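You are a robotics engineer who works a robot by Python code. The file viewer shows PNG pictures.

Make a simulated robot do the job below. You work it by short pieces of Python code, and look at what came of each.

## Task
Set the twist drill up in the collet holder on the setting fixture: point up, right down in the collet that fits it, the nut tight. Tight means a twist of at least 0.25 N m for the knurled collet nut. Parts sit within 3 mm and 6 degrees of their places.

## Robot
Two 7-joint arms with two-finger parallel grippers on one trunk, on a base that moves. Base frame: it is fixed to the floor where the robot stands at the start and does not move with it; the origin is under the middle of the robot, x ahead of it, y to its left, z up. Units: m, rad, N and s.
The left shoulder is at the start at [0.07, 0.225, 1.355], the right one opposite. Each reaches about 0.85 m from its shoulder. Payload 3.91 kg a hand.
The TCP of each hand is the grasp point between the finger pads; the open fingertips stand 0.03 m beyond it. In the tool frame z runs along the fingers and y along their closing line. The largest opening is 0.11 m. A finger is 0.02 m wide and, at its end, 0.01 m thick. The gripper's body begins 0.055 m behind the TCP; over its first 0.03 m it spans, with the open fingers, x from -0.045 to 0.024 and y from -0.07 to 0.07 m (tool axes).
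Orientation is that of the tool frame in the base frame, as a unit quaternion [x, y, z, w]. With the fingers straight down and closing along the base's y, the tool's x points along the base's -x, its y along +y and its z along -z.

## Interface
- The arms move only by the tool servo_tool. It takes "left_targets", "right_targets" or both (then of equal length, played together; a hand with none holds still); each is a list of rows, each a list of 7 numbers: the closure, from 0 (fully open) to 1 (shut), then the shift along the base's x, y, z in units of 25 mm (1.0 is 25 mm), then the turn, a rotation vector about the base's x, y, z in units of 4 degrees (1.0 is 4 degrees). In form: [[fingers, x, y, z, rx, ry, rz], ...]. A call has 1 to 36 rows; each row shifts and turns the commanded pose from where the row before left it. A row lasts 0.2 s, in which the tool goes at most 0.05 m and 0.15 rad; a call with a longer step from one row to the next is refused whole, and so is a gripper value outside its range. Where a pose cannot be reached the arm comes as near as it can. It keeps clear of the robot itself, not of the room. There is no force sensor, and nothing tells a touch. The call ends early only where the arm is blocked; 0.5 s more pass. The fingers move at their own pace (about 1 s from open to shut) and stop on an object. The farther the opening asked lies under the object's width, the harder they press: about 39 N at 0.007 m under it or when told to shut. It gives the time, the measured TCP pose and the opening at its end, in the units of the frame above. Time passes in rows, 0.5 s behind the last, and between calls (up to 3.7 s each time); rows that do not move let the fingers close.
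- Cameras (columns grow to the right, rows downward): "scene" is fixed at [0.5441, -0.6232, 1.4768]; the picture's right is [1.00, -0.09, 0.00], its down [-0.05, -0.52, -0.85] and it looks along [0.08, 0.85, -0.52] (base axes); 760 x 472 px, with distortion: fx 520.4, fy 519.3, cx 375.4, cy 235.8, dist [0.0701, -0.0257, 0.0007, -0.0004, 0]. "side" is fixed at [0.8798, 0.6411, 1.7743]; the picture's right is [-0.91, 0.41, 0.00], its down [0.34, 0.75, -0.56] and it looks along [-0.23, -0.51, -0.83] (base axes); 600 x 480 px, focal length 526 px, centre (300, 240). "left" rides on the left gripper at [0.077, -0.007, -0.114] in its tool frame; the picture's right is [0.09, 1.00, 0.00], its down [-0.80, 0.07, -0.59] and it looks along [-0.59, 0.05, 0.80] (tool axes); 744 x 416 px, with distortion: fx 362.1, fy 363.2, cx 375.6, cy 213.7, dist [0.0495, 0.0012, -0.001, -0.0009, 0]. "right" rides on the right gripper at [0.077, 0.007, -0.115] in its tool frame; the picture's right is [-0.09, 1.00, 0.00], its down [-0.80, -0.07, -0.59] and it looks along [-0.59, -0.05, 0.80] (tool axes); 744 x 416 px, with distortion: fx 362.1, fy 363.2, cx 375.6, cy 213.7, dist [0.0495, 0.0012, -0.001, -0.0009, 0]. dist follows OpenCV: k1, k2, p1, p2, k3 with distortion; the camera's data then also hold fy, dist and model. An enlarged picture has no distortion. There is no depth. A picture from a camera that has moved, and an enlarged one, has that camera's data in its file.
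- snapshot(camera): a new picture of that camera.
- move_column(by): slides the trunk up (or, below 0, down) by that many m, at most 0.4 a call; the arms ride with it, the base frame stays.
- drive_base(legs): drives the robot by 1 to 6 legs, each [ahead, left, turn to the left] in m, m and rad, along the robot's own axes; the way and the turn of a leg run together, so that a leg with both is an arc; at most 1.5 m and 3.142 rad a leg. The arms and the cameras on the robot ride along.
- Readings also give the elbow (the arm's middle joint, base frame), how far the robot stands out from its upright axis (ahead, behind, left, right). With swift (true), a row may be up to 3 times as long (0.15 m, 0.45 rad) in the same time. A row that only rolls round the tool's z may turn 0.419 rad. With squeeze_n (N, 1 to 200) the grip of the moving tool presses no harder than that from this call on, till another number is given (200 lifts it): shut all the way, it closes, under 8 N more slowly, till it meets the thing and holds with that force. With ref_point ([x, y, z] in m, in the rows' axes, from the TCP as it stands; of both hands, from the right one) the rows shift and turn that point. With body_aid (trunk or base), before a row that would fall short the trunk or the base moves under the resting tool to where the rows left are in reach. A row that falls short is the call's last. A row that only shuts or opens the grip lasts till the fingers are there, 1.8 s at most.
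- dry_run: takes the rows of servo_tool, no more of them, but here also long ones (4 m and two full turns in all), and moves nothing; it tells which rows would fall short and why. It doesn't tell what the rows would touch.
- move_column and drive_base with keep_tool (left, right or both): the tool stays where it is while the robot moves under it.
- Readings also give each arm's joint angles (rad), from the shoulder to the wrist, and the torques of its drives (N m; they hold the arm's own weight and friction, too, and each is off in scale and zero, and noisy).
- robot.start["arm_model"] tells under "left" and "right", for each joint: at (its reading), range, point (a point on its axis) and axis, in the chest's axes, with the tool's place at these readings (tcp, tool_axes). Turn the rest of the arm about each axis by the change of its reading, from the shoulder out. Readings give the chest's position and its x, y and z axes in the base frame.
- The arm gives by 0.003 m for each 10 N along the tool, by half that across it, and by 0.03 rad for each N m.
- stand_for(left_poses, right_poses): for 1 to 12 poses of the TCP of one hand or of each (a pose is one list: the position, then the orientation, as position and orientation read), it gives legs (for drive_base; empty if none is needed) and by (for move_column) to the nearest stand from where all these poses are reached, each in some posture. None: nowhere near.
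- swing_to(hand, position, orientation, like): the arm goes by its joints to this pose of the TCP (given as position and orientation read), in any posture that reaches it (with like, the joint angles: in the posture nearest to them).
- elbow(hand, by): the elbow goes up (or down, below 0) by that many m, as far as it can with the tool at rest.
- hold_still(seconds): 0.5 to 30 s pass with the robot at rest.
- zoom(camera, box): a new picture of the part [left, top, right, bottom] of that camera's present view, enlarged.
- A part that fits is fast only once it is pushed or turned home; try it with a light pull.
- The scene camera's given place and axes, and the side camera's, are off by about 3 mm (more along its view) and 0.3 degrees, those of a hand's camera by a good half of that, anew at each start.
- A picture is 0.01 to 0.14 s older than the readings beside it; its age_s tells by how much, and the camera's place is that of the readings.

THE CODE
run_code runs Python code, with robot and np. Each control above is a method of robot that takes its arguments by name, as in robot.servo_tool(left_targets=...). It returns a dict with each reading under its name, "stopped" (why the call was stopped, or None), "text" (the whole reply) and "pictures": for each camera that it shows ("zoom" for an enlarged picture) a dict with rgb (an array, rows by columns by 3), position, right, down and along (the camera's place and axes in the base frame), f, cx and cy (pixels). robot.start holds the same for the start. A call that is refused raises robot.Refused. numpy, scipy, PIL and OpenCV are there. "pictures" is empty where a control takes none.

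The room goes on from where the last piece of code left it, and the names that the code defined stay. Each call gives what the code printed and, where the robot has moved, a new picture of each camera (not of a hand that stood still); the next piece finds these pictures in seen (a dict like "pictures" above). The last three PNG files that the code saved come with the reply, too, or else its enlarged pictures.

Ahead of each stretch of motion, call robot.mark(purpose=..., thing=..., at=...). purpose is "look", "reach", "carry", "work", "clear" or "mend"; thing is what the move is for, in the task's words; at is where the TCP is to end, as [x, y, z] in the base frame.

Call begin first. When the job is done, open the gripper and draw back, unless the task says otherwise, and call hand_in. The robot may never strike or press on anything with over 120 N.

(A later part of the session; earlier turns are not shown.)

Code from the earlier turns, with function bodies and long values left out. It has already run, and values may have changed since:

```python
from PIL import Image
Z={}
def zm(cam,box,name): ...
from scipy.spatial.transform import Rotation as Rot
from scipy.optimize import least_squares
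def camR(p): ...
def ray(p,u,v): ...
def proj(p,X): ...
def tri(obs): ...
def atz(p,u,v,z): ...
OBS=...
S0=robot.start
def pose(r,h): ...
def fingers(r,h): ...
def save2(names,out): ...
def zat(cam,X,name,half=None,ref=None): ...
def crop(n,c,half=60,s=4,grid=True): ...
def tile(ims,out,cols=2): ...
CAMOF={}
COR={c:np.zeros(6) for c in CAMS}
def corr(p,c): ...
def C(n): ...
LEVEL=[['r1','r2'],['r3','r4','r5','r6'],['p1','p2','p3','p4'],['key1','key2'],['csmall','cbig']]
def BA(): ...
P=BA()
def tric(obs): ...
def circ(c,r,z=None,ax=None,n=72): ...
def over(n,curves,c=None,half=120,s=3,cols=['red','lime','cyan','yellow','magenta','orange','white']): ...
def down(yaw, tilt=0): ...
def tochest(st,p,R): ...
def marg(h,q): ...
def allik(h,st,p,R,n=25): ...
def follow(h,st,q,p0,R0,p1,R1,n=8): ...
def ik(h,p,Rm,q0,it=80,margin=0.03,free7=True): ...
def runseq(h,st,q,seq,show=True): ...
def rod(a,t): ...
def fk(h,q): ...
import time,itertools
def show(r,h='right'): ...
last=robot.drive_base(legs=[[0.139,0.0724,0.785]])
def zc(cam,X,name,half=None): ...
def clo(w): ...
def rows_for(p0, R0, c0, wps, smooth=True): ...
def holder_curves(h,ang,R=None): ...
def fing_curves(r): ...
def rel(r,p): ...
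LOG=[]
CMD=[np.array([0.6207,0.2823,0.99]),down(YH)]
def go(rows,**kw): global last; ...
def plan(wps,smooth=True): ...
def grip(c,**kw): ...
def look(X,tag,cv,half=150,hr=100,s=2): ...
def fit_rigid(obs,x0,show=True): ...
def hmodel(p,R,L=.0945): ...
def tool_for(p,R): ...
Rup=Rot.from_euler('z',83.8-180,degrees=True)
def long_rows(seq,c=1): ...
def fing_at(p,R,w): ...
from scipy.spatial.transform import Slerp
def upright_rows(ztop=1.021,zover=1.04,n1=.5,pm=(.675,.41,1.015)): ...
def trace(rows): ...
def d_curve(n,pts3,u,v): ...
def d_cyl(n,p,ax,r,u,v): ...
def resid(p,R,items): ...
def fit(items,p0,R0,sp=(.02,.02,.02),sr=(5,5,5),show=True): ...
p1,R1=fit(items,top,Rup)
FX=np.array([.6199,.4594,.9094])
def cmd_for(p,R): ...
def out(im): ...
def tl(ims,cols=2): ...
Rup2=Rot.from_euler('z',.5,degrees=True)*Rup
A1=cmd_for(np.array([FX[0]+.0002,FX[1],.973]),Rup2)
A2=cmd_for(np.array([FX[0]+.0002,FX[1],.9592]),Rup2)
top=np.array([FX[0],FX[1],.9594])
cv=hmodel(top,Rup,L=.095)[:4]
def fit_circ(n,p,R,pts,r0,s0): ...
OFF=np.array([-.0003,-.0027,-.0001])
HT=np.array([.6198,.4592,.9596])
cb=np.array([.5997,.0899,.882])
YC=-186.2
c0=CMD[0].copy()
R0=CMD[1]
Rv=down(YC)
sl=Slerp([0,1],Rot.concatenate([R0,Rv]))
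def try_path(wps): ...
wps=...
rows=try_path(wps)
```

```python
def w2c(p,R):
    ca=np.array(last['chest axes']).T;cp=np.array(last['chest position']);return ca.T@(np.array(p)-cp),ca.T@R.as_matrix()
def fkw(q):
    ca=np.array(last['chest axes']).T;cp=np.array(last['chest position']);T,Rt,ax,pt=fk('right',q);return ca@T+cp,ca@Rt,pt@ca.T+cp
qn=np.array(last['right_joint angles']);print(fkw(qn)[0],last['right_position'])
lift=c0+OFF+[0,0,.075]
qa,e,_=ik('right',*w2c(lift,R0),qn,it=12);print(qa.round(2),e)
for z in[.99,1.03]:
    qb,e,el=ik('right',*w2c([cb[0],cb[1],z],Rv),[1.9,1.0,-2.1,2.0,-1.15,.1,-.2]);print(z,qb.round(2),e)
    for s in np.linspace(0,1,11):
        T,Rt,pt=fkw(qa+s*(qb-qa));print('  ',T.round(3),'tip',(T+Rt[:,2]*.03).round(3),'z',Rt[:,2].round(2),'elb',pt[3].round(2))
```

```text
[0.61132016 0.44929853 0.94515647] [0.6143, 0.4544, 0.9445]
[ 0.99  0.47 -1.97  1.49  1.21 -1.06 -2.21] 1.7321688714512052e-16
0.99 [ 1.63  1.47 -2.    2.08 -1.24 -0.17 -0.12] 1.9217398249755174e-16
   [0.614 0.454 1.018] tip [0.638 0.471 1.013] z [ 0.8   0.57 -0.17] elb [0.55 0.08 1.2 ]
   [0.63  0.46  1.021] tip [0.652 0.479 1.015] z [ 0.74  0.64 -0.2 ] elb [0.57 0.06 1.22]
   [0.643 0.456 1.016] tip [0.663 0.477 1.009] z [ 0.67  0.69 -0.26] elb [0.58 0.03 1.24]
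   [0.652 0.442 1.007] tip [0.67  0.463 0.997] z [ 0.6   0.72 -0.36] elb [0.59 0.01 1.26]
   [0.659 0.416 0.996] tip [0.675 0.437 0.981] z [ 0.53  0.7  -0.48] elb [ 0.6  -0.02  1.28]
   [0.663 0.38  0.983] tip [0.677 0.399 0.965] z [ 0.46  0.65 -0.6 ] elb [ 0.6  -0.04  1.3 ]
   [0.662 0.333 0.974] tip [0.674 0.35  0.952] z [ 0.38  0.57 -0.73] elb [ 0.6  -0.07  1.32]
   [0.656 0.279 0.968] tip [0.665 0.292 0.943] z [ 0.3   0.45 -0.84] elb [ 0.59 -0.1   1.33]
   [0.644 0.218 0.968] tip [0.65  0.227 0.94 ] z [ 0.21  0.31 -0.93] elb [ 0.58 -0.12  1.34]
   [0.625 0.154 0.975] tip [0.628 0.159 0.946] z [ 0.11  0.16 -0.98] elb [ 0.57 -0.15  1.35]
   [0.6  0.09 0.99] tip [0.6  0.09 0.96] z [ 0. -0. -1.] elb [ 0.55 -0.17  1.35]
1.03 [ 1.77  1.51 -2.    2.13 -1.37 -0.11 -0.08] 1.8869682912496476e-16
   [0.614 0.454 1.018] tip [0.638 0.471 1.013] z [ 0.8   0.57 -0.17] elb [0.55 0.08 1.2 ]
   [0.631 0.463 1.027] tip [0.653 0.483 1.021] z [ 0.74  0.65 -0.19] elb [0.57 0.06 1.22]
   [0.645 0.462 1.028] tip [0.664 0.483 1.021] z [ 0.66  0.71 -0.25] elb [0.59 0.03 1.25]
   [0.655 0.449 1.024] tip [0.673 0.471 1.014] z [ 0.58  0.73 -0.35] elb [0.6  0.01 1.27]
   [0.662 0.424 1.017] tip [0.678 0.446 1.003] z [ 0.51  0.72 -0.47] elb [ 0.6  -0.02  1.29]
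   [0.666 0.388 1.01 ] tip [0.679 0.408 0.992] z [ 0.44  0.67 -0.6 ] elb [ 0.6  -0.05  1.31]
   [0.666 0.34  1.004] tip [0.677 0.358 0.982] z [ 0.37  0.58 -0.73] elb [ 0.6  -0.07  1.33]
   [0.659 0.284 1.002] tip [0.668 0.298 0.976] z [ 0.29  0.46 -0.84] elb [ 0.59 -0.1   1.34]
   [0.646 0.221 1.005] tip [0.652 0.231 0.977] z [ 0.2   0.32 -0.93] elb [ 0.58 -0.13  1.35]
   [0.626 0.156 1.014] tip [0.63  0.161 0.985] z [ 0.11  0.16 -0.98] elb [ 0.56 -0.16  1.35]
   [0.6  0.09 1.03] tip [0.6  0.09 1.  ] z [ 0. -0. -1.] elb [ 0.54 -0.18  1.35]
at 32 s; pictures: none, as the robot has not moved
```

```python
def hand_pts(T,Rt,w):
    pts=[[x,s*y,z] for s in(-1,1) for x in(-.01,.01) for y in(w/2,w/2+.012) for z in(.03,0,-.03)]+[[x,y,-.055] for x in(-.045,0,.024) for y in(-.07,0,.07)]+[[.077,0,-.095]]
    return T+np.array(pts)@Rt.T
def clear_seg(pts,xy,ztop,r):
    d=np.linalg.norm(pts[:,:2]-xy,axis=1)-r;dz=pts[:,2]-ztop
    return np.min(np.hypot(np.maximum(d,0),np.maximum(dz,0)))
for lz in[.075,.11]:
  qa,e,_=ik('right',*w2c(c0+OFF+[0,0,lz],R0),qn,it=12)
  for tgt in[[.6,.09,1.04],[.62,.09,1.03],[.65,.09,1.02],[.66,.08,.99]]:
    qb,e,el=ik('right',*w2c(tgt,Rv),[1.9,1.0,-2.1,2.0,-1.15,.1,-.2])
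    cs=[];ch=[]
    for s in np.linspace(0,1,41):
        T,Rt,pt=fkw(qa+s*(qb-qa));hpn=hand_pts(T,Rt,.046);cs.append(clear_seg(hpn,[.612,.2065],.973,.006));ch.append(clear_seg(hpn,HT[:2],.96,.018))
    print(lz,tgt,qb.round(2),round(e,4),'drill',round(min(cs),3),'holder',round(min(ch),3))
for via,yw in[([.69,.39,1.0],-150),([.70,.36,.97],-150),([.66,.44,1.02],-150),([.70,.36,.97],-186)]:
    Rm=down(yw)
    rows=try_path([(c0+[0,0,.045],R0,clo(.06),.02),(np.array(via),Rm,clo(.055),.03),(np.array([.67,.2,1.0]),Rv,clo(.05),.035),(cb-OFF+[0,0,.08],Rv,clo(.044),.03),(cb-OFF+[0,0,.02],Rv,clo(.044),.018)])
```

```text
0.075 [0.6, 0.09, 1.04] [ 1.8   1.52 -1.99  2.14 -1.4  -0.1  -0.07] 0.0 drill 0.022 holder 0.043
0.075 [0.62, 0.09, 1.03] [ 1.78  1.49 -2.    2.06 -1.36 -0.09 -0.13] 0.0 drill 0.027 holder 0.043
0.075 [0.65, 0.09, 1.02] [ 1.76  1.45 -2.02  1.94 -1.32 -0.07 -0.21] 0.0 drill 0.052 holder 0.042
0.075 [0.66, 0.08, 0.99] [ 1.66  1.44 -2.01  1.87 -1.23 -0.09 -0.28] 0.0 drill 0.045 holder 0.037
0.11 [0.6, 0.09, 1.04] [ 1.8   1.52 -1.99  2.14 -1.4  -0.1  -0.07] 0.0 drill 0.025 holder 0.063
0.11 [0.62, 0.09, 1.03] [ 1.78  1.49 -2.    2.06 -1.36 -0.09 -0.13] 0.0 drill 0.027 holder 0.06
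0.11 [0.65, 0.09, 1.02] [ 1.76  1.45 -2.02  1.94 -1.32 -0.07 -0.21] 0.0 drill 0.051 holder 0.063
0.11 [0.66, 0.08, 0.99] [ 1.66  1.44 -2.01  1.87 -1.23 -0.09 -0.28] 0.0 drill 0.048 holder 0.057
31 every row is in reach
30 every row is in reach
32 every row is in reach
31 every row is in reach
at 32 s; pictures: scene, side
```

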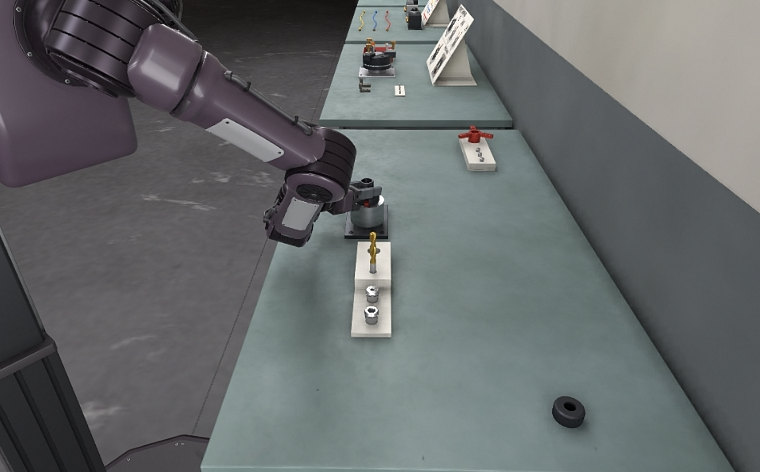

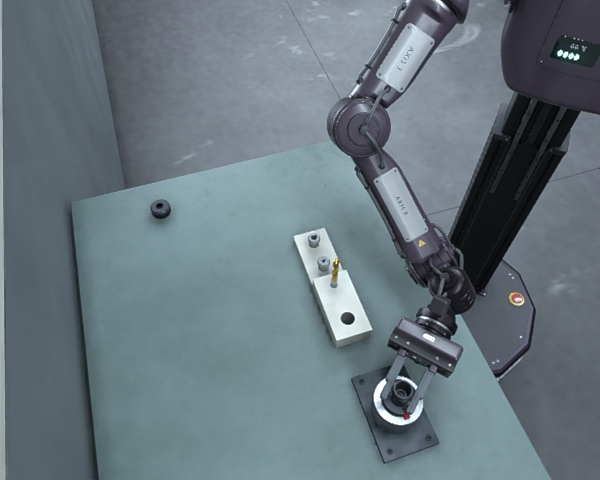

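```python
robot.mark(purpose='clear',thing='collet holder',at=[float(x) for x in c0+OFF+[0,0,.075]])
rows=[[clo(.048),0,0,0,0,0,0]]+plan([(c0+[0,0,.03],R0,clo(.048),.012),(c0+[0,0,.075],R0,clo(.048),.023)])
for r in rows:r[0]=clo(.048)
go(rows)
robot.mark(purpose='reach',thing='collet that fits the drill',at=[float(cb[0]),float(cb[1]),0.902])
tg=[.65,.09,1.02]
last=robot.swing_to(hand='right',position=tg,orientation=[float(x) for x in Rv.as_quat()],like=[1.76,1.45,-2.02,1.94,-1.32,-0.07,-0.21])
show(last);print(last['right_elbow'])
CMD[0]=np.array(tg);CMD[1]=Rv
rows=try_path([(cb+[.004,0,.085],Rv,clo(.044),.025),(cb+[0,0,.058],Rv,clo(.044),.014)])
```

```text
stopped None t 34.8 right [0.6138 0.4532 1.0175] yaw -141.09 z-axis [ 0.8009  0.5713 -0.1794] open 0.0487
  q [0.988, 0.485, -1.967, 1.506, 1.222, -1.047, -2.232] tau [12.66, 0.22, 6.61, 2.47, 1.39, 0.71, 0.09] base [0.0996, 0.1155, 0.776] chest [0.1022, 0.121, 1.3546]
  cmd [0.6142 0.4571 1.018 ] read-cmd mm [-0.4 -3.9 -0.5] deg [-0.28  0.15  0.3 ] cam in cmd [ 0.0773  0.0098 -0.1152]
stopped None t 39.1 right [0.6488 0.09   1.0196] yaw 174.04 z-axis [ 1.e-04  2.e-03 -1.e+00] open 0.0487
  q [1.602, 1.471, -1.845, 1.95, -1.34, -0.087, -0.223] tau [7.25, -0.21, 7.32, 0.39, 0.03, -0.03, 0.1] base [0.0996, 0.1155, 0.776] chest [0.1021, 0.1182, 1.3558]
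[0.5487, -0.1729, 1.3528]
7 every row is in reach
at 39 s; pictures: scene, right, side
```

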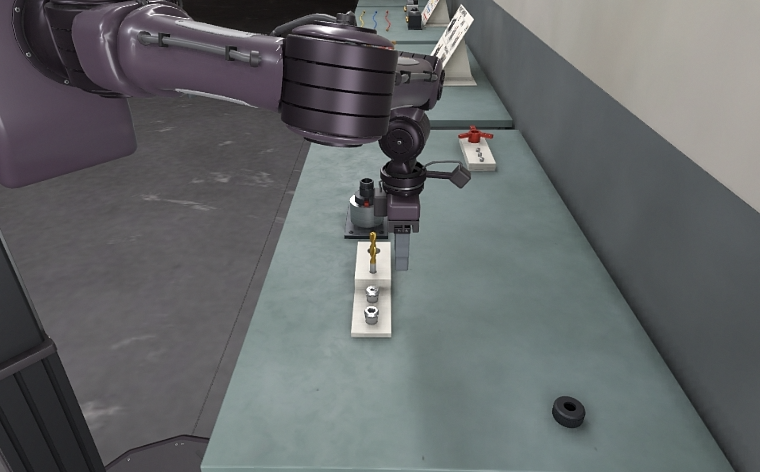

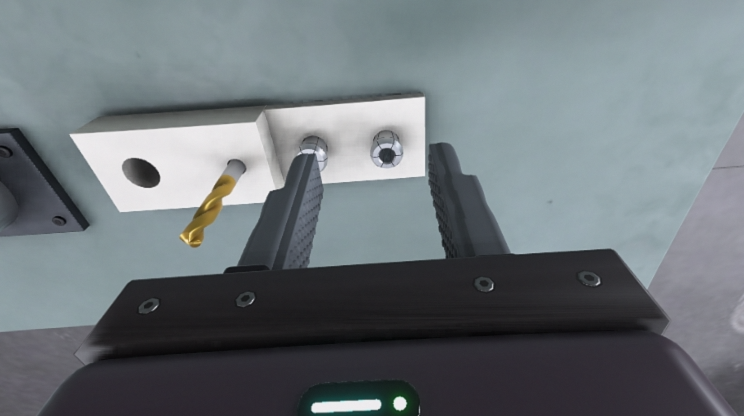

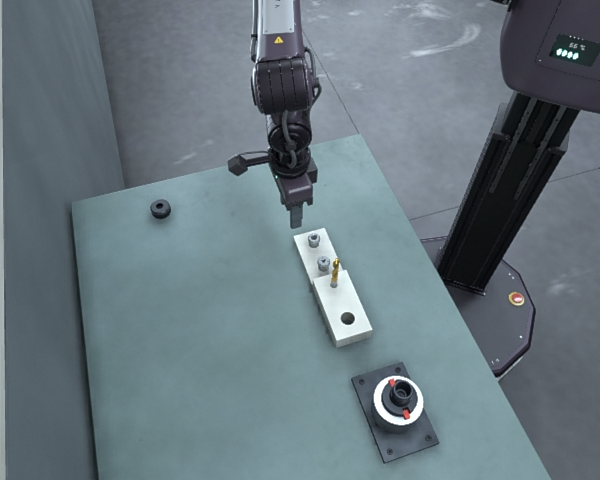

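```python
LOG.append((last,robot.snapshot(camera='right')['pictures']['right'],CMD[0].copy(),CMD[1]))
zc('right',P['r3']*.5+P['r4']*.5,'riK',half=115);out(Image.fromarray(Z['riK']['rgb']))
print(proj(C('riK'),np.array([P[k] for k in['r1','r2','r3','r4','r5','r6','cbig','tip']])).round(1))
zc('scene',CMD[0],'scK');zc('side',CMD[0],'siK')
tl([over(n+'K',fing_at(CMD[0],CMD[1],.0487),half=150,s=2) for n in['sc','si']])
go(rows)
def col_curves(c):return [circ(c,.011),circ(c,.0072),circ(c+[0,0,-.0045],.013)]
cv=col_curves(cb)+fing_at(CMD[0],CMD[1],.044)
for cam in['scene','side']:zc(cam,cb+[0,0,.015],cam[:2]+'L')
zc('right',cb+[0,0,.015],'riL',half=80)
tl([over(n+'L',cv,half=150,s=2,c=proj(C(n+'L'),cb+[0,0,.015])[0]) for n in['sc','si','ri']],3)
```

```text
[[649.4 227. ]
 [650.2  83.4]
 [381.9 273.7]
 [341.1 129.8]
 [ 99.3 293.7]
 [ 16.8 155.9]
 [580.9 191.2]
 [225.6 352.5]]
stopped None t 40.9 right [0.5988 0.0914 0.9405] yaw 174.04 z-axis [-2.e-03  1.e-04 -1.e+00] open 0.0435
  q [1.442, 1.41, -1.99, 1.99, -1.072, -0.234, -0.166] tau [7.4, 2.18, 6.84, 1.91, -0.05, -0.05, 0.13] base [0.0996, 0.1155, 0.776] chest [0.1014, 0.1195, 1.3582]
  cmd [0.5997 0.0899 0.94  ] read-cmd mm [-0.9  1.5  0.5] deg [0.01 0.11 0.24] cam in cmd [ 0.0756  0.0046 -0.1142]
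at 41 s; pictures: scene, right, side, siL.png, riL.png, v8.png
```

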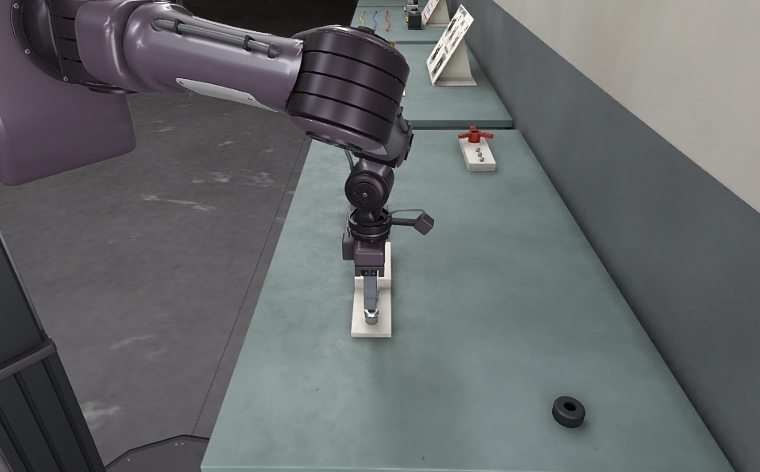

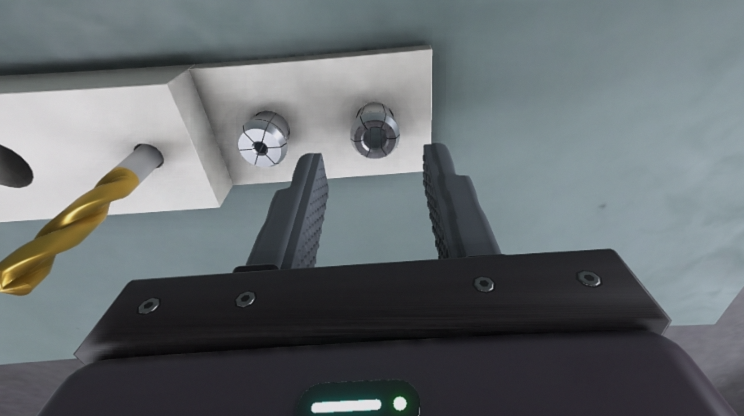

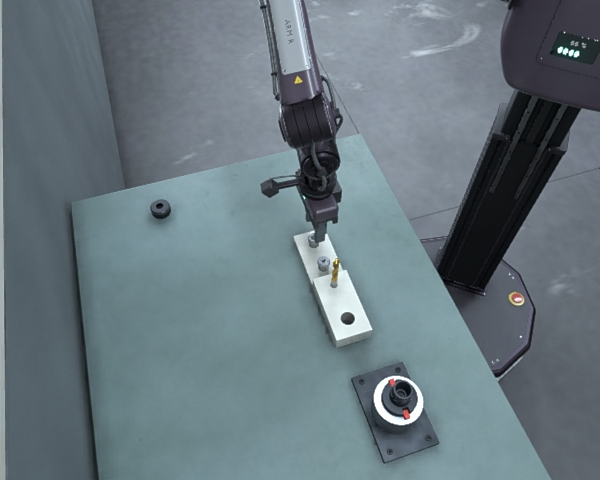

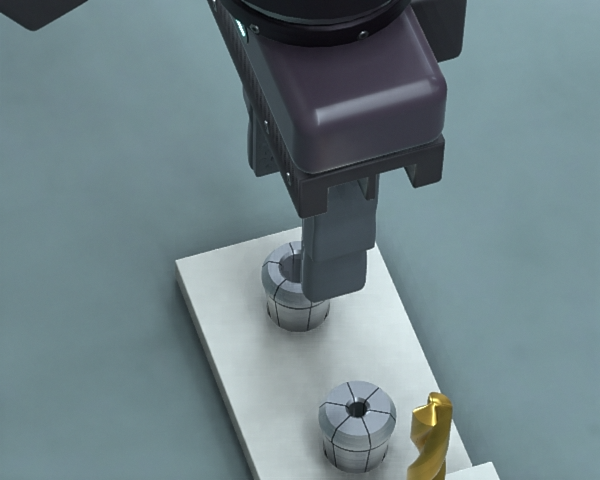

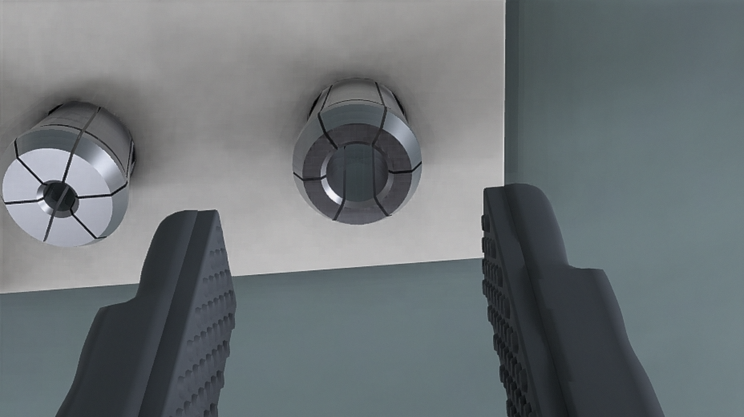

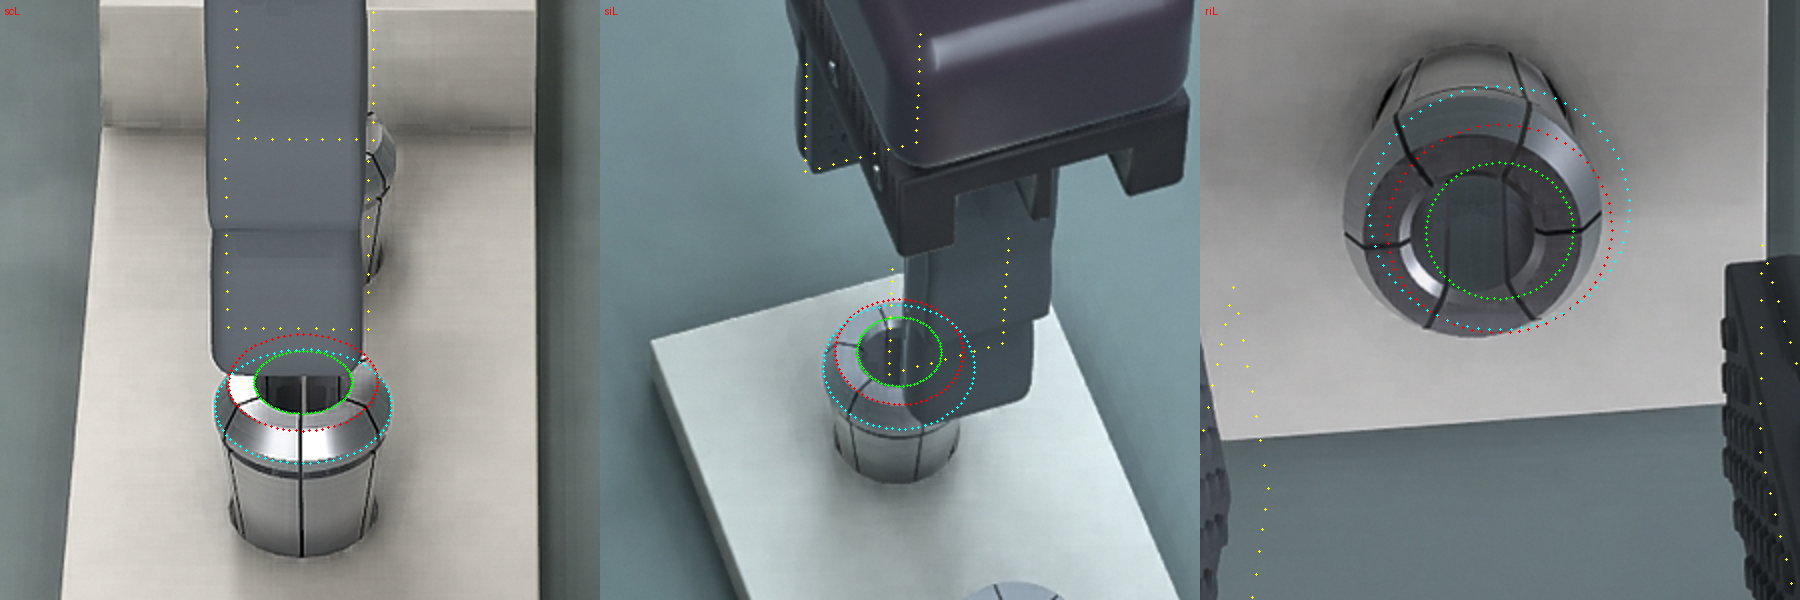

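```python
out(Image.fromarray(Z['riK']['rgb']).resize((1488,834),Image.BICUBIC))
tl([crop('riL',(216,215),25,8),crop('riL',(484,193),25,8),crop('riA',(206,255),25,8),crop('riA',(506,230),25,8),crop('riB',(282,166),25,8),crop('riB',(451,150),25,8)],3)
for l in LOG:print(l[0]['time_s'],rel(l[0],l[1])[0])
```

```text
9.6 [ 0.0779  0.0071 -0.1146]
13.6 [ 0.077   0.0075 -0.1154]
16.6 [ 0.0786  0.0074 -0.1143]
19.9 [ 0.0777  0.0064 -0.1138]
21.6 [ 0.0777  0.0072 -0.1146]
27.6 [ 0.0776  0.0062 -0.1138]
29.7 [ 0.076   0.0066 -0.113 ]
32.1 [ 0.0761  0.0074 -0.1143]
34.8 [ 0.0777  0.0066 -0.1131]
39.1 [ 0.0784  0.0058 -0.1147]
40.9 [ 0.0764  0.0063 -0.1139]
at 41 s; pictures: v9.png, v10.png
```

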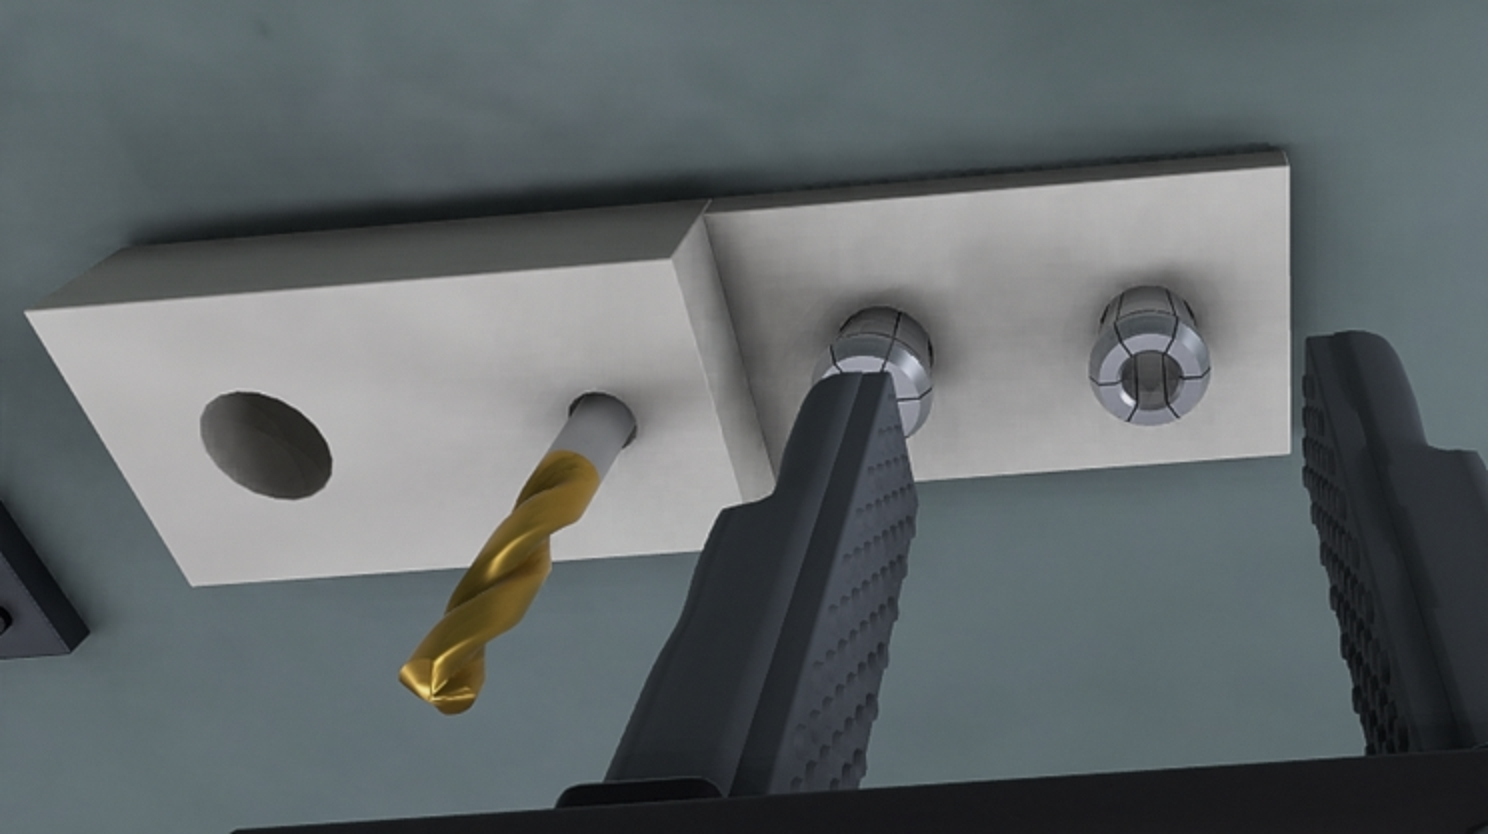

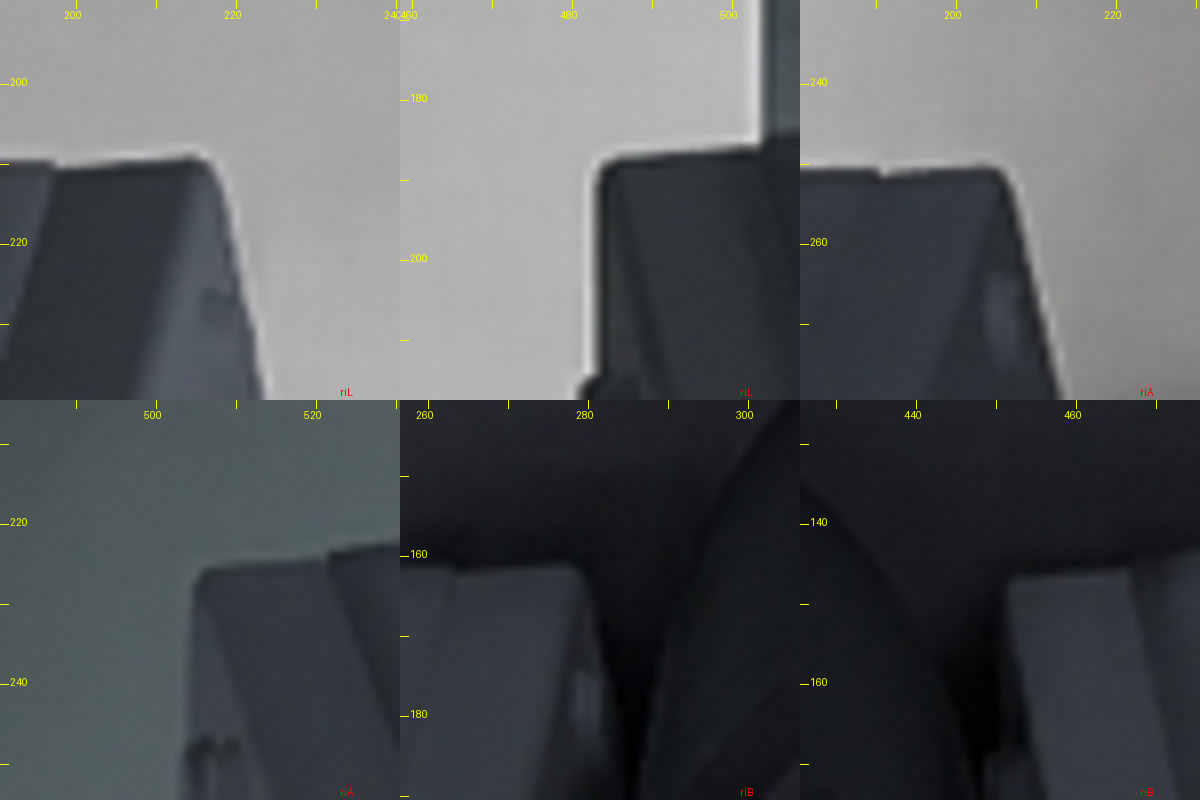

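```python
rels=[(pose(l[0],'right'),l[1]) for l in LOG]
tN=np.mean([R.inv().apply(c['position']-t) for (t,R),c in rels],0)
RN=Rot.from_matrix(np.array([R.as_matrix().T@camR(c).T for (t,R),c in rels])).mean()
print(tN,RN.as_matrix().T.round(4))
def tool_from_cam(c):
    R=Rot.from_matrix(camR(c).T)*RN.inv();return np.array(c['position'])-R.apply(tN),R
def prior_pose(r,c):
    p,R=tool_from_cam(c)
    if r is None:return p,R
    p2,R2=pose(r,'right');return (p+p2)/2,Rot.concatenate([R,R2]).mean()
LT={round(l[0]['time_s'],1):l[0] for l in LOG}
STOP={'0':prior_pose(S0,Z['right0']),'1':prior_pose({'right_position':[0.3548,0.2878,1.1454],'right_orientation':[-0.378,0.926,-0.001,-0.001]},Z['r3']),
'A':prior_pose({'right_position':[0.621,0.2803,0.9895],'right_orientation':down(-46.01).as_quat()},Z['riA']),'B':prior_pose(LT[9.6],Z['riB']),'C':prior_pose(LT[13.6],Z['riC']),'K':prior_pose(LT[39.1],Z['riK']),'L':prior_pose(LT[40.9],Z['riL'])}
SOF={'r1':'0','rf1':'0','rf2':'0','r3':'1','riA':'A','riB':'B','riC':'C','riK':'K','riL':'L'}
for k,o in{'r1':[('riK',644.5,227)],'r2':[('riK',644.5,83)],'r3':[('riA',80,284),('riB',38,277)],'r4':[('riK',335.5,129),('riA',241,400)],'r5':[('riK',95.5,293)],'r6':[('riK',12,155.5),('riA',530.5,151),('riB',564.5,129)],
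 'cbig':[('riK',574.8,190),('riL',357.7,174.5)],'csmall':[('riL',57,197),('riB',78,398)],'fix':[('riC',366.5,165)],'p1':[('riC',286,273)],'holder':[('riA',366,239),('riB',368,276)],'tip':[('riK',216.5,349)]}.items():OBS[k]=OBS[k]+o
OBS['key1']=OBS['key1'][:2];OBS['key2']=OBS['key2'][:2]
FC=[('rf1',.1099,-1,1,383,108),('rf1',.1099,-1,-1,439,282),('rf2',.1099,1,1,309,103),('rf2',.1099,1,-1,287,292),('riL',.0435,-1,1,217,208.7),('riL',.0435,1,1,483.3,187.3),('riA',.0615,-1,1,206,250),('riA',.0615,1,1,505,225.5),('riB',.0347,-1,1,279.5,161),('riB',.0347,1,1,451.5,146.5)]
FF=[('fa','0',.1099,1,-1,429.5,235.5),('fa','0',.1099,1,1,337.5,239.5),('fb','0',.1099,-1,-1,283,245),('fb','0',.1099,-1,1,333,230)]
def handcam(n,tp,tR,m):
    q=dict(Z[n]);q['position']=tp+tR.apply(tN+m[:3]);M=(tR*Rot.from_rotvec(m[3:6])*RN).as_matrix().T;q['right'],q['down'],q['along']=M;return q
def BA2():
    keys=list(OBS);ss=list(STOP);nk=len(keys)
    def unpack(x):
        c=dict(zip(['scene','side','left'],x[:18].reshape(3,6)));m=x[18:26];d=dict(zip(ss,x[26:26+6*len(ss)].reshape(-1,6)))
        return c,m,d,{s:(STOP[s][0]+d[s][:3],Rot.from_rotvec(d[s][3:])*STOP[s][1]) for s in ss},dict(zip(keys,x[26+6*len(ss):].reshape(-1,3)))
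    def res(x,show=False):
        c,m,d,tp,PP=unpack(x);r=[];cache={}
        def cam(n):
            if n not in cache:cache[n]=handcam(n,*tp[SOF[n]],m) if CAMOF[n]=='right' else corr(Z[n],c[CAMOF[n]])
            return cache[n]
        for k in c:r+=list(c[k]/([.003,.003,.005]+[np.radians(.3)]*3 if k!='left' else [.002]*3+[np.radians(.25)]*3))
        r+=list(m/([.002]*3+[np.radians(.2)]*3+[.001,.0004]))
        for s in ss:r+=list(d[s]/([.0005]*3+[np.radians(.1)]*3))
        for k in keys:
            for n,u,v in OBS[k]:
                e=proj(cam(n),PP[k])[0]-[u,v];r+=list(e/.9)
                if show and np.abs(e).max()>1.5:print(k,n,e.round(1))
        for n,w,sy,sx,u,v in FC:
            p=cam(n);t,R=tp[SOF[n]];X=t+R.apply([sx*(.01+m[7]),sy*(w/2+m[6]),.03]);mm=(proj(p,X)[0]-[u,v])/p['f']*.165;r+=list(mm/.0002)
            if show:print('fc',n,(mm*1e3).round(2))
        for n,s,w,sy,sx,u,v in FF:
            p=cam(n);t,R=tp[s];X=t+R.apply([sx*(.01+m[7]),sy*(w/2+m[6]),.03]);mm=(proj(p,X)[0]-[u,v])/p['f']*np.linalg.norm(X-p['position']);r+=list(mm/.0003)
            if show:print('ff',n,(mm*1e3).round(2))
        for L in LEVEL:
            zs=np.array([PP[k][2] for k in L]);r+=list((zs-zs.mean())/0.0002)
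        return np.array(r)
    x0=np.r_[COR['scene'],COR['side'],COR['left'],np.zeros(8+6*len(ss)),np.array([P[k] for k in keys]).ravel()]
    s=least_squares(res,x0,loss='soft_l1',x_scale=0.001,max_nfev=25);res(s.x,True)
    c,m,d,tp,PP=unpack(s.x)
    for k in c:print(k,(c[k][:3]*1e3).round(1),np.degrees(c[k][3:]).round(2))
    print('mount',(m[:3]*1e3).round(2),np.degrees(m[3:6]).round(2),m[6:]*1e3)
    for k in ss:print(k,tp[k][0].round(4),(d[k][:3]*1e3).round(1),np.degrees(d[k][3:]).round(2))
    for k in keys:print(k,PP[k].round(4),((PP[k]-P[k])*1e3).round(1))
    return c,m,tp,PP
t0=time.time();cB,MNT,TP,P2=BA2();print(time.time()-t0)
```

```text
[ 0.0773885   0.00675791 -0.1141355 ] [[-8.810e-02  9.961e-01 -1.000e-04]
 [-8.010e-01 -7.090e-02 -5.944e-01]
 [-5.921e-01 -5.230e-02  8.041e-01]]
holder riA [0.2 7.1]
tip l1 [-0.   4.2]
p4 d2 [0.4 1.5]
p4 l2 [-1.7  0.3]
fc rf1 [-0.13  0.05]
fc rf1 [ 0.   -0.02]
fc rf2 [-0.    0.17]
fc rf2 [-0.11 -0.14]
fc riL [0.1  0.03]
fc riL [ 0.07 -0.02]
fc riA [ 0.05 -0.02]
fc riA [0.11 0.  ]
fc riB [-0.03 -0.05]
fc riB [-0.06  0.06]
ff fa [ 0.14 -0.04]
ff fa [-0.07  0.06]
ff fb [-0.2   0.02]
ff fb [0.3  0.02]
scene [-0.7  1.5  1.3] [ 0.2  -0.02  0.11]
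side [1.2 4.2 3.5] [ 0.2  -0.17 -0.13]
left [1.6 1.1 1.3] [ 0.32 -0.03  0.04]
mount [ 3.84  0.75 -1.53] [-0.14  0.14 -0.01] [0.75044679 0.0237876 ]
0 [ 0.3023 -0.0573  1.1451] [0.1 0.1 0.5] [ 0.07 -0.08  0.03]
1 [0.3554 0.2882 1.145 ] [ 0.2 -0.1 -0. ] [-0.   -0.04 -0.01]
A [0.6207 0.28   0.9894] [-0.5  0.2  0. ] [ 0.06  0.09 -0.05]
B [0.6216 0.2817 0.9451] [-0.5 -0.3  0. ] [-0.03 -0.01 -0.01]
C [0.6213 0.4598 1.0144] [ 0.6  0.2 -0.1] [ 0.01 -0.05  0.02]
K [0.6495 0.0904 1.0199] [-0. -0.  0.] [ 0.01 -0.04  0.02]
L [0.5984 0.0914 0.9402] [ 0.  -0.2 -0.2] [-0.   -0.    0.02]
fix [0.6205 0.4593 0.9105] [ 0.3 -0.4  1.3]
key1 [0.6179 0.432  0.9205] [0.8 0.1 1.9]
key2 [0.6235 0.4861 0.9205] [ 0.7 -0.3  1.9]
holder [0.6208 0.2824 0.9468] [0.3 0.5 0.8]
tip [0.6126 0.207  0.974 ] [0.5 0.5 0.9]
csmall [0.6066 0.1502 0.8832] [0.2 0.6 1.2]
cbig [0.6    0.0905 0.8833] [0.2 0.5 1.2]
nut [ 0.867  -0.131   0.8699] [-0.5  1.3  0.8]
r1 [0.562  0.0627 0.8586] [0.3 0.6 1.4]
r2 [0.631  0.0551 0.8586] [0.1 0.7 1.3]
r3 [0.5758 0.1873 0.8827] [0.5 0.3 1.3]
r4 [0.6448 0.1797 0.8827] [0.2 0.5 1.3]
r5 [0.5902 0.3208 0.8826] [0.3 0.  1.3]
r6 [0.6594 0.313  0.8827] [0.1 0.1 1.3]
p1 [0.5632 0.3901 0.858 ] [ 0.2 -0.1  1.5]
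p2 [0.6616 0.3795 0.858 ] [ 0.  -0.2  1.5]
p3 [0.5793 0.5383 0.8581] [ 0.3 -0.7  1.5]
p4 [0.6778 0.5275 0.8581] [ 0.  -0.7  1.5]
b1 [0.5787 0.4011 0.8612] [ 0.3 -0.2  1.5]
14.226918458938599
at 41 s; pictures: none, as the robot has not moved
```

```python
for k in cB:COR[k]=cB[k]
P=P2
TOOL={n:TP[s] for n,s in SOF.items()}
def nowpose(): return prior_pose(last,robot.snapshot(camera='right')['pictures']['right'])
def C(n):
    if CAMOF[n]=='right':return handcam(n,*(TOOL[n] if n in TOOL else tool_from_cam(Z[n])),MNT)
    return corr(Z[n],COR[CAMOF[n]])
def zc(cam,X,name,half=None):
    CAMOF[name]=cam;Z[name]=robot.snapshot(camera=cam)['pictures'][cam]
    if cam=='right':TOOL[name]=nowpose()
    ref=C(name);u,v=proj(ref,X)[0];H,W=ref['rgb'].shape[:2]
    hh=(half if half else H/12);hw=hh*W/H;l,t=np.clip(u-hw,0,W-2*hw),np.clip(v-hh,0,H-2*hh)
    Z[name]=robot.zoom(camera=cam,box=[float(l),float(t),float(l+2*hw),float(t+2*hh)])['pictures']['zoom'];return Z[name]
def look(X,tag,cv,half=150,hr=80,s=2,cams=('scene','side','right')):
    for cam in cams:zc(cam,X,cam[:2]+tag,half=hr if cam=='right' else None)
    tl([over(c[:2]+tag,cv,half=half,s=s,c=proj(C(c[:2]+tag),X)[0]) for c in cams],len(cams))
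cb=P['cbig'].copy()
tg=CMD[0]+(cb+[0,0,.02]-TP['L'][0])
rows=plan([(tg+[0,0,.018],Rv,clo(.04),.01),(tg,Rv,clo(.036),.009)])
go(rows+[[1,0,0,0,0,0,0]]);print(nowpose()[0])
p,R=nowpose()
look(cb,'M',col_curves(cb)+fing_at(p,R,.0275))
```

```text
stopped None t 43.1 right [0.6013 0.09   0.9036] yaw 173.81 z-axis [ 2.e-03 -1.e-04 -1.e+00] open 0.0245
  q [1.356, 1.351, -2.019, 1.908, -0.948, -0.251, -0.204] tau [7.5, 2.17, 6.24, 1.62, 0.07, -0.04, 0.09] base [0.0996, 0.1155, 0.776] chest [0.1015, 0.1196, 1.3582]
  cmd [0.6014 0.089  0.9031] read-cmd mm [-0.1  1.   0.5] deg [-0.01 -0.11  0.01] cam in cmd [ 0.0774  0.0061 -0.1153]
[0.60138765 0.08982219 0.90390303]
at 43 s; pictures: scene, right, side, v11.png
```

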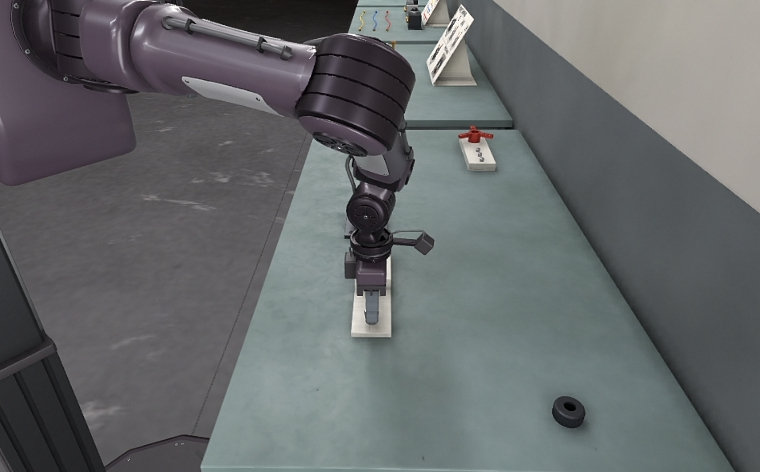

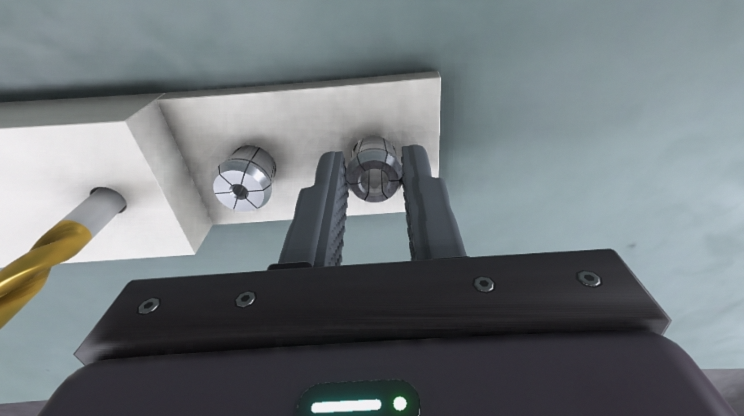

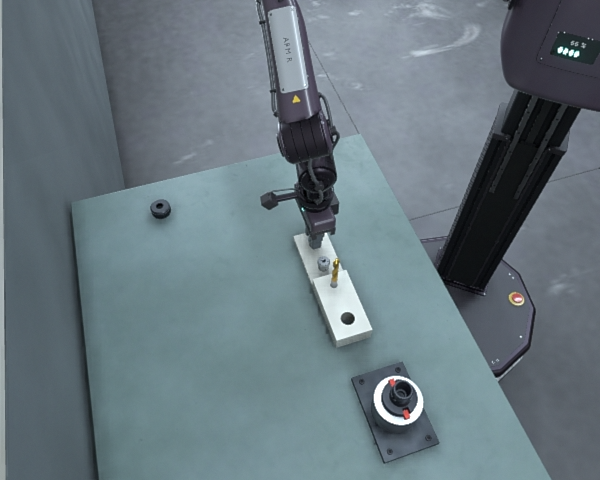

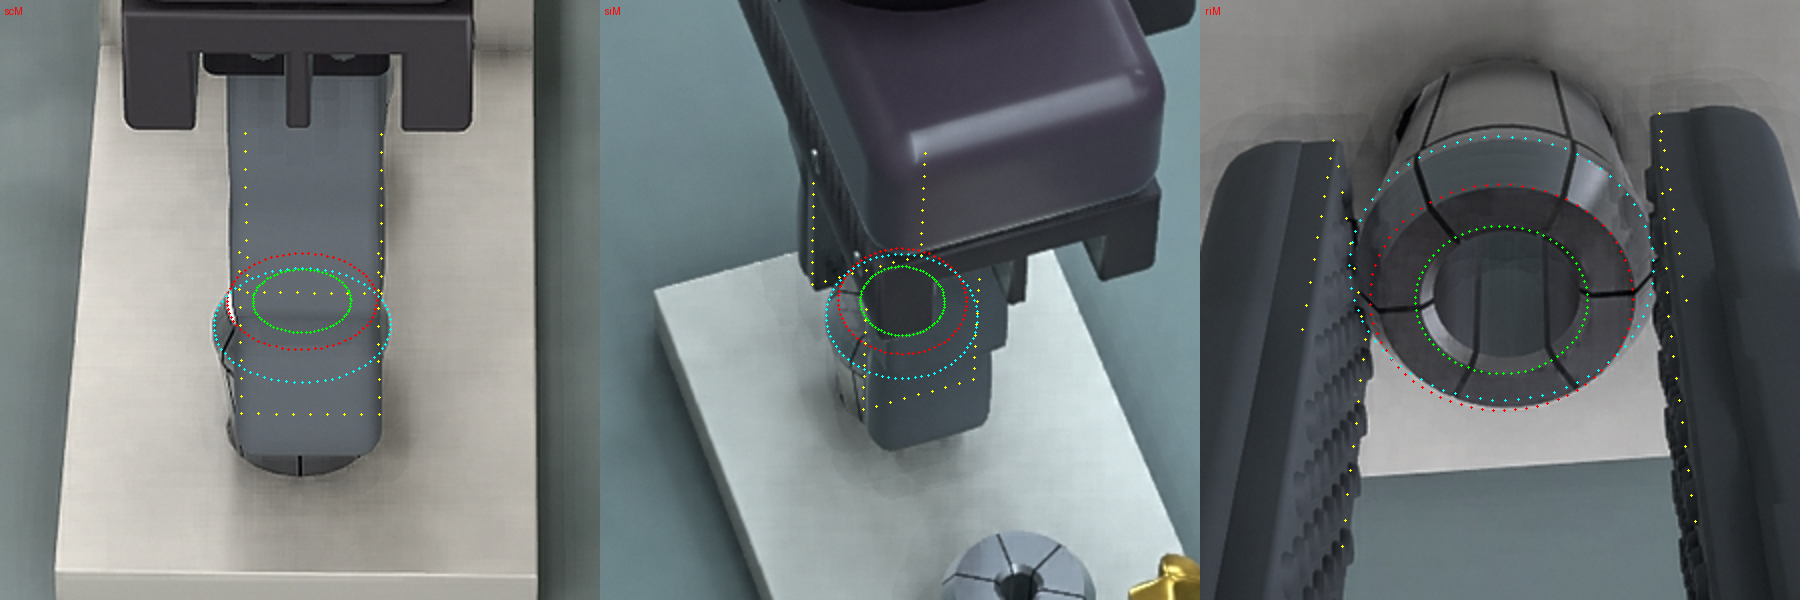

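```python
print(tric([('scJ',378,165.5),('siJ',318,202.5)]))
HT=tric([('scJ',378,165.5),('siJ',318,202.5)])[0]
robot.mark(purpose='carry',thing='collet that fits the drill',at=[float(HT[0]),float(HT[1]),0.992])
g=CMD[0].copy();e=np.array([HT[0]+.0013,HT[1]+.0005,HT[2]+.054+.007])
rows=try_path([(g+[0,0,.02],Rv,1,.01),(g+[.01,0,.055],Rv,1,.02),(np.array([.675,.17,1.0]),Rv,1,.035),(np.array([.675,.27,1.025]),Rv,1,.04),(e+[.003,-.012,.016],Rv,1,.04),(e,Rv,1,.011)])
go(rows)
p,R=nowpose();print(p)
cc=p+[-.0013,0,-.0205]
look(HT+[0,0,.012],'N',col_curves(cc)+[circ(cc+[0,0,-.034],.0092),circ(HT,.013)],hr=70)
```

```text
(array([0.6200842 , 0.45910181, 0.96060966]), [0.2, 0.2])
20 every row is in reach
stopped None t 48.2 right [0.6201 0.4603 1.0217] yaw 173.93 z-axis [ 4.e-03 -2.e-04 -1.e+00] open 0.0245
  q [1.632, 0.195, -1.993, 0.939, -1.26, 0.281, 0.087] tau [19.06, 0.65, 6.09, -2.43, 0.03, 0.07, 0.08] base [0.0996, 0.1155, 0.776] chest [0.1023, 0.1224, 1.354]
  cmd [0.6214 0.4596 1.0216] read-cmd mm [-1.3  0.7  0.1] deg [-0.01 -0.23  0.13] cam in cmd [ 0.0777  0.0064 -0.1152]
[0.62118987 0.46005899 1.02197743]
at 48 s; pictures: scene, right, side, v12.png
```

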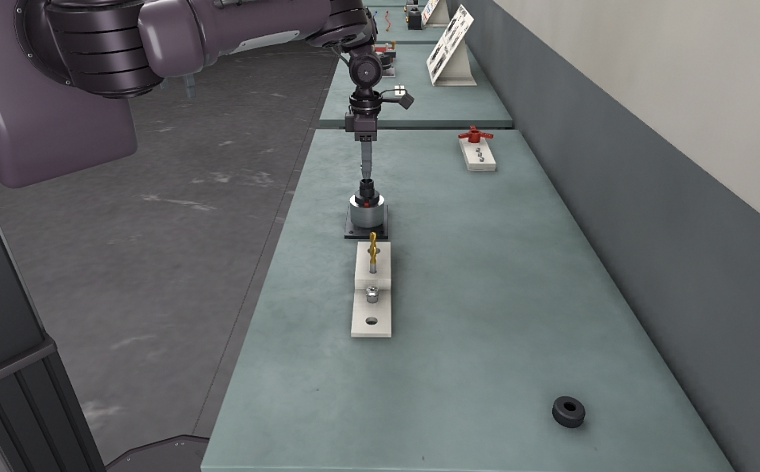

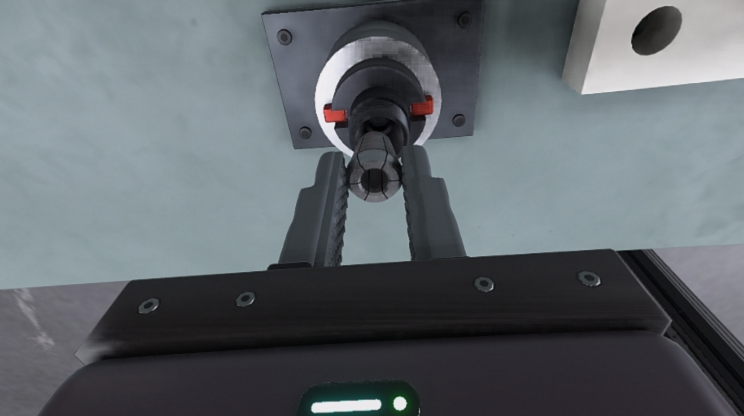

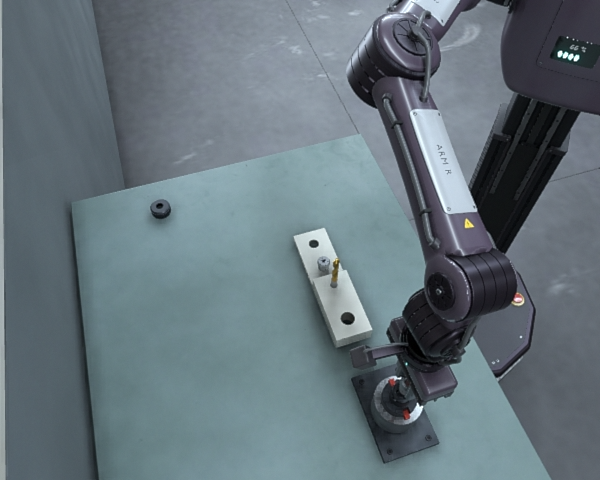

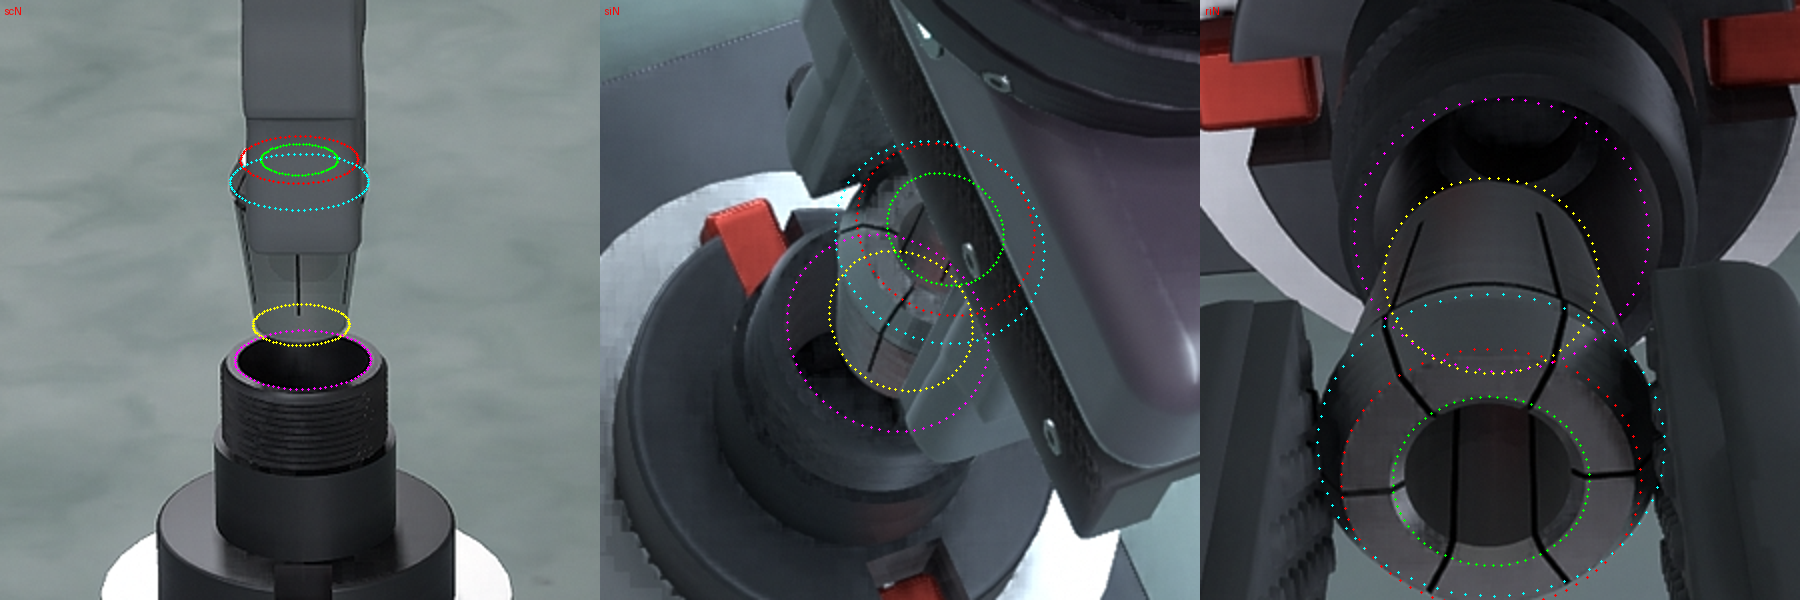

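```python
g=CMD[0].copy();d=np.array([.0005,-.0024,0])
go(plan([(g+d+[0,0,-.008],Rv,1,.005),(g+d+[0,0,-.0298],Rv,1,.0055)]))
p,R=nowpose();print(p)
cc=np.array([HT[0],HT[1],p[2]-.0205])
look(HT+[0,0,.005],'O',col_curves(cc)+[circ(HT,.016)],hr=70,s=2)
```

```text
stopped None t 50.2 right [0.6213 0.4574 0.9919] yaw 173.93 z-axis [ 4.e-03 -2.e-04 -1.e+00] open 0.0245
  q [1.574, 0.188, -2.007, 0.909, -1.215, 0.26, 0.08] tau [18.71, 0.8, 5.92, -2.09, 0.04, -0.06, 0.11] base [0.0996, 0.1155, 0.776] chest [0.1023, 0.1224, 1.3541]
  cmd [0.6219 0.4572 0.9918] read-cmd mm [-0.6  0.2  0.1] deg [-0.01 -0.23  0.13] cam in cmd [ 0.0771  0.0072 -0.1153]
[0.62163015 0.45707148 0.9923082 ]
at 50 s; pictures: scene, right, side, v13.png
```

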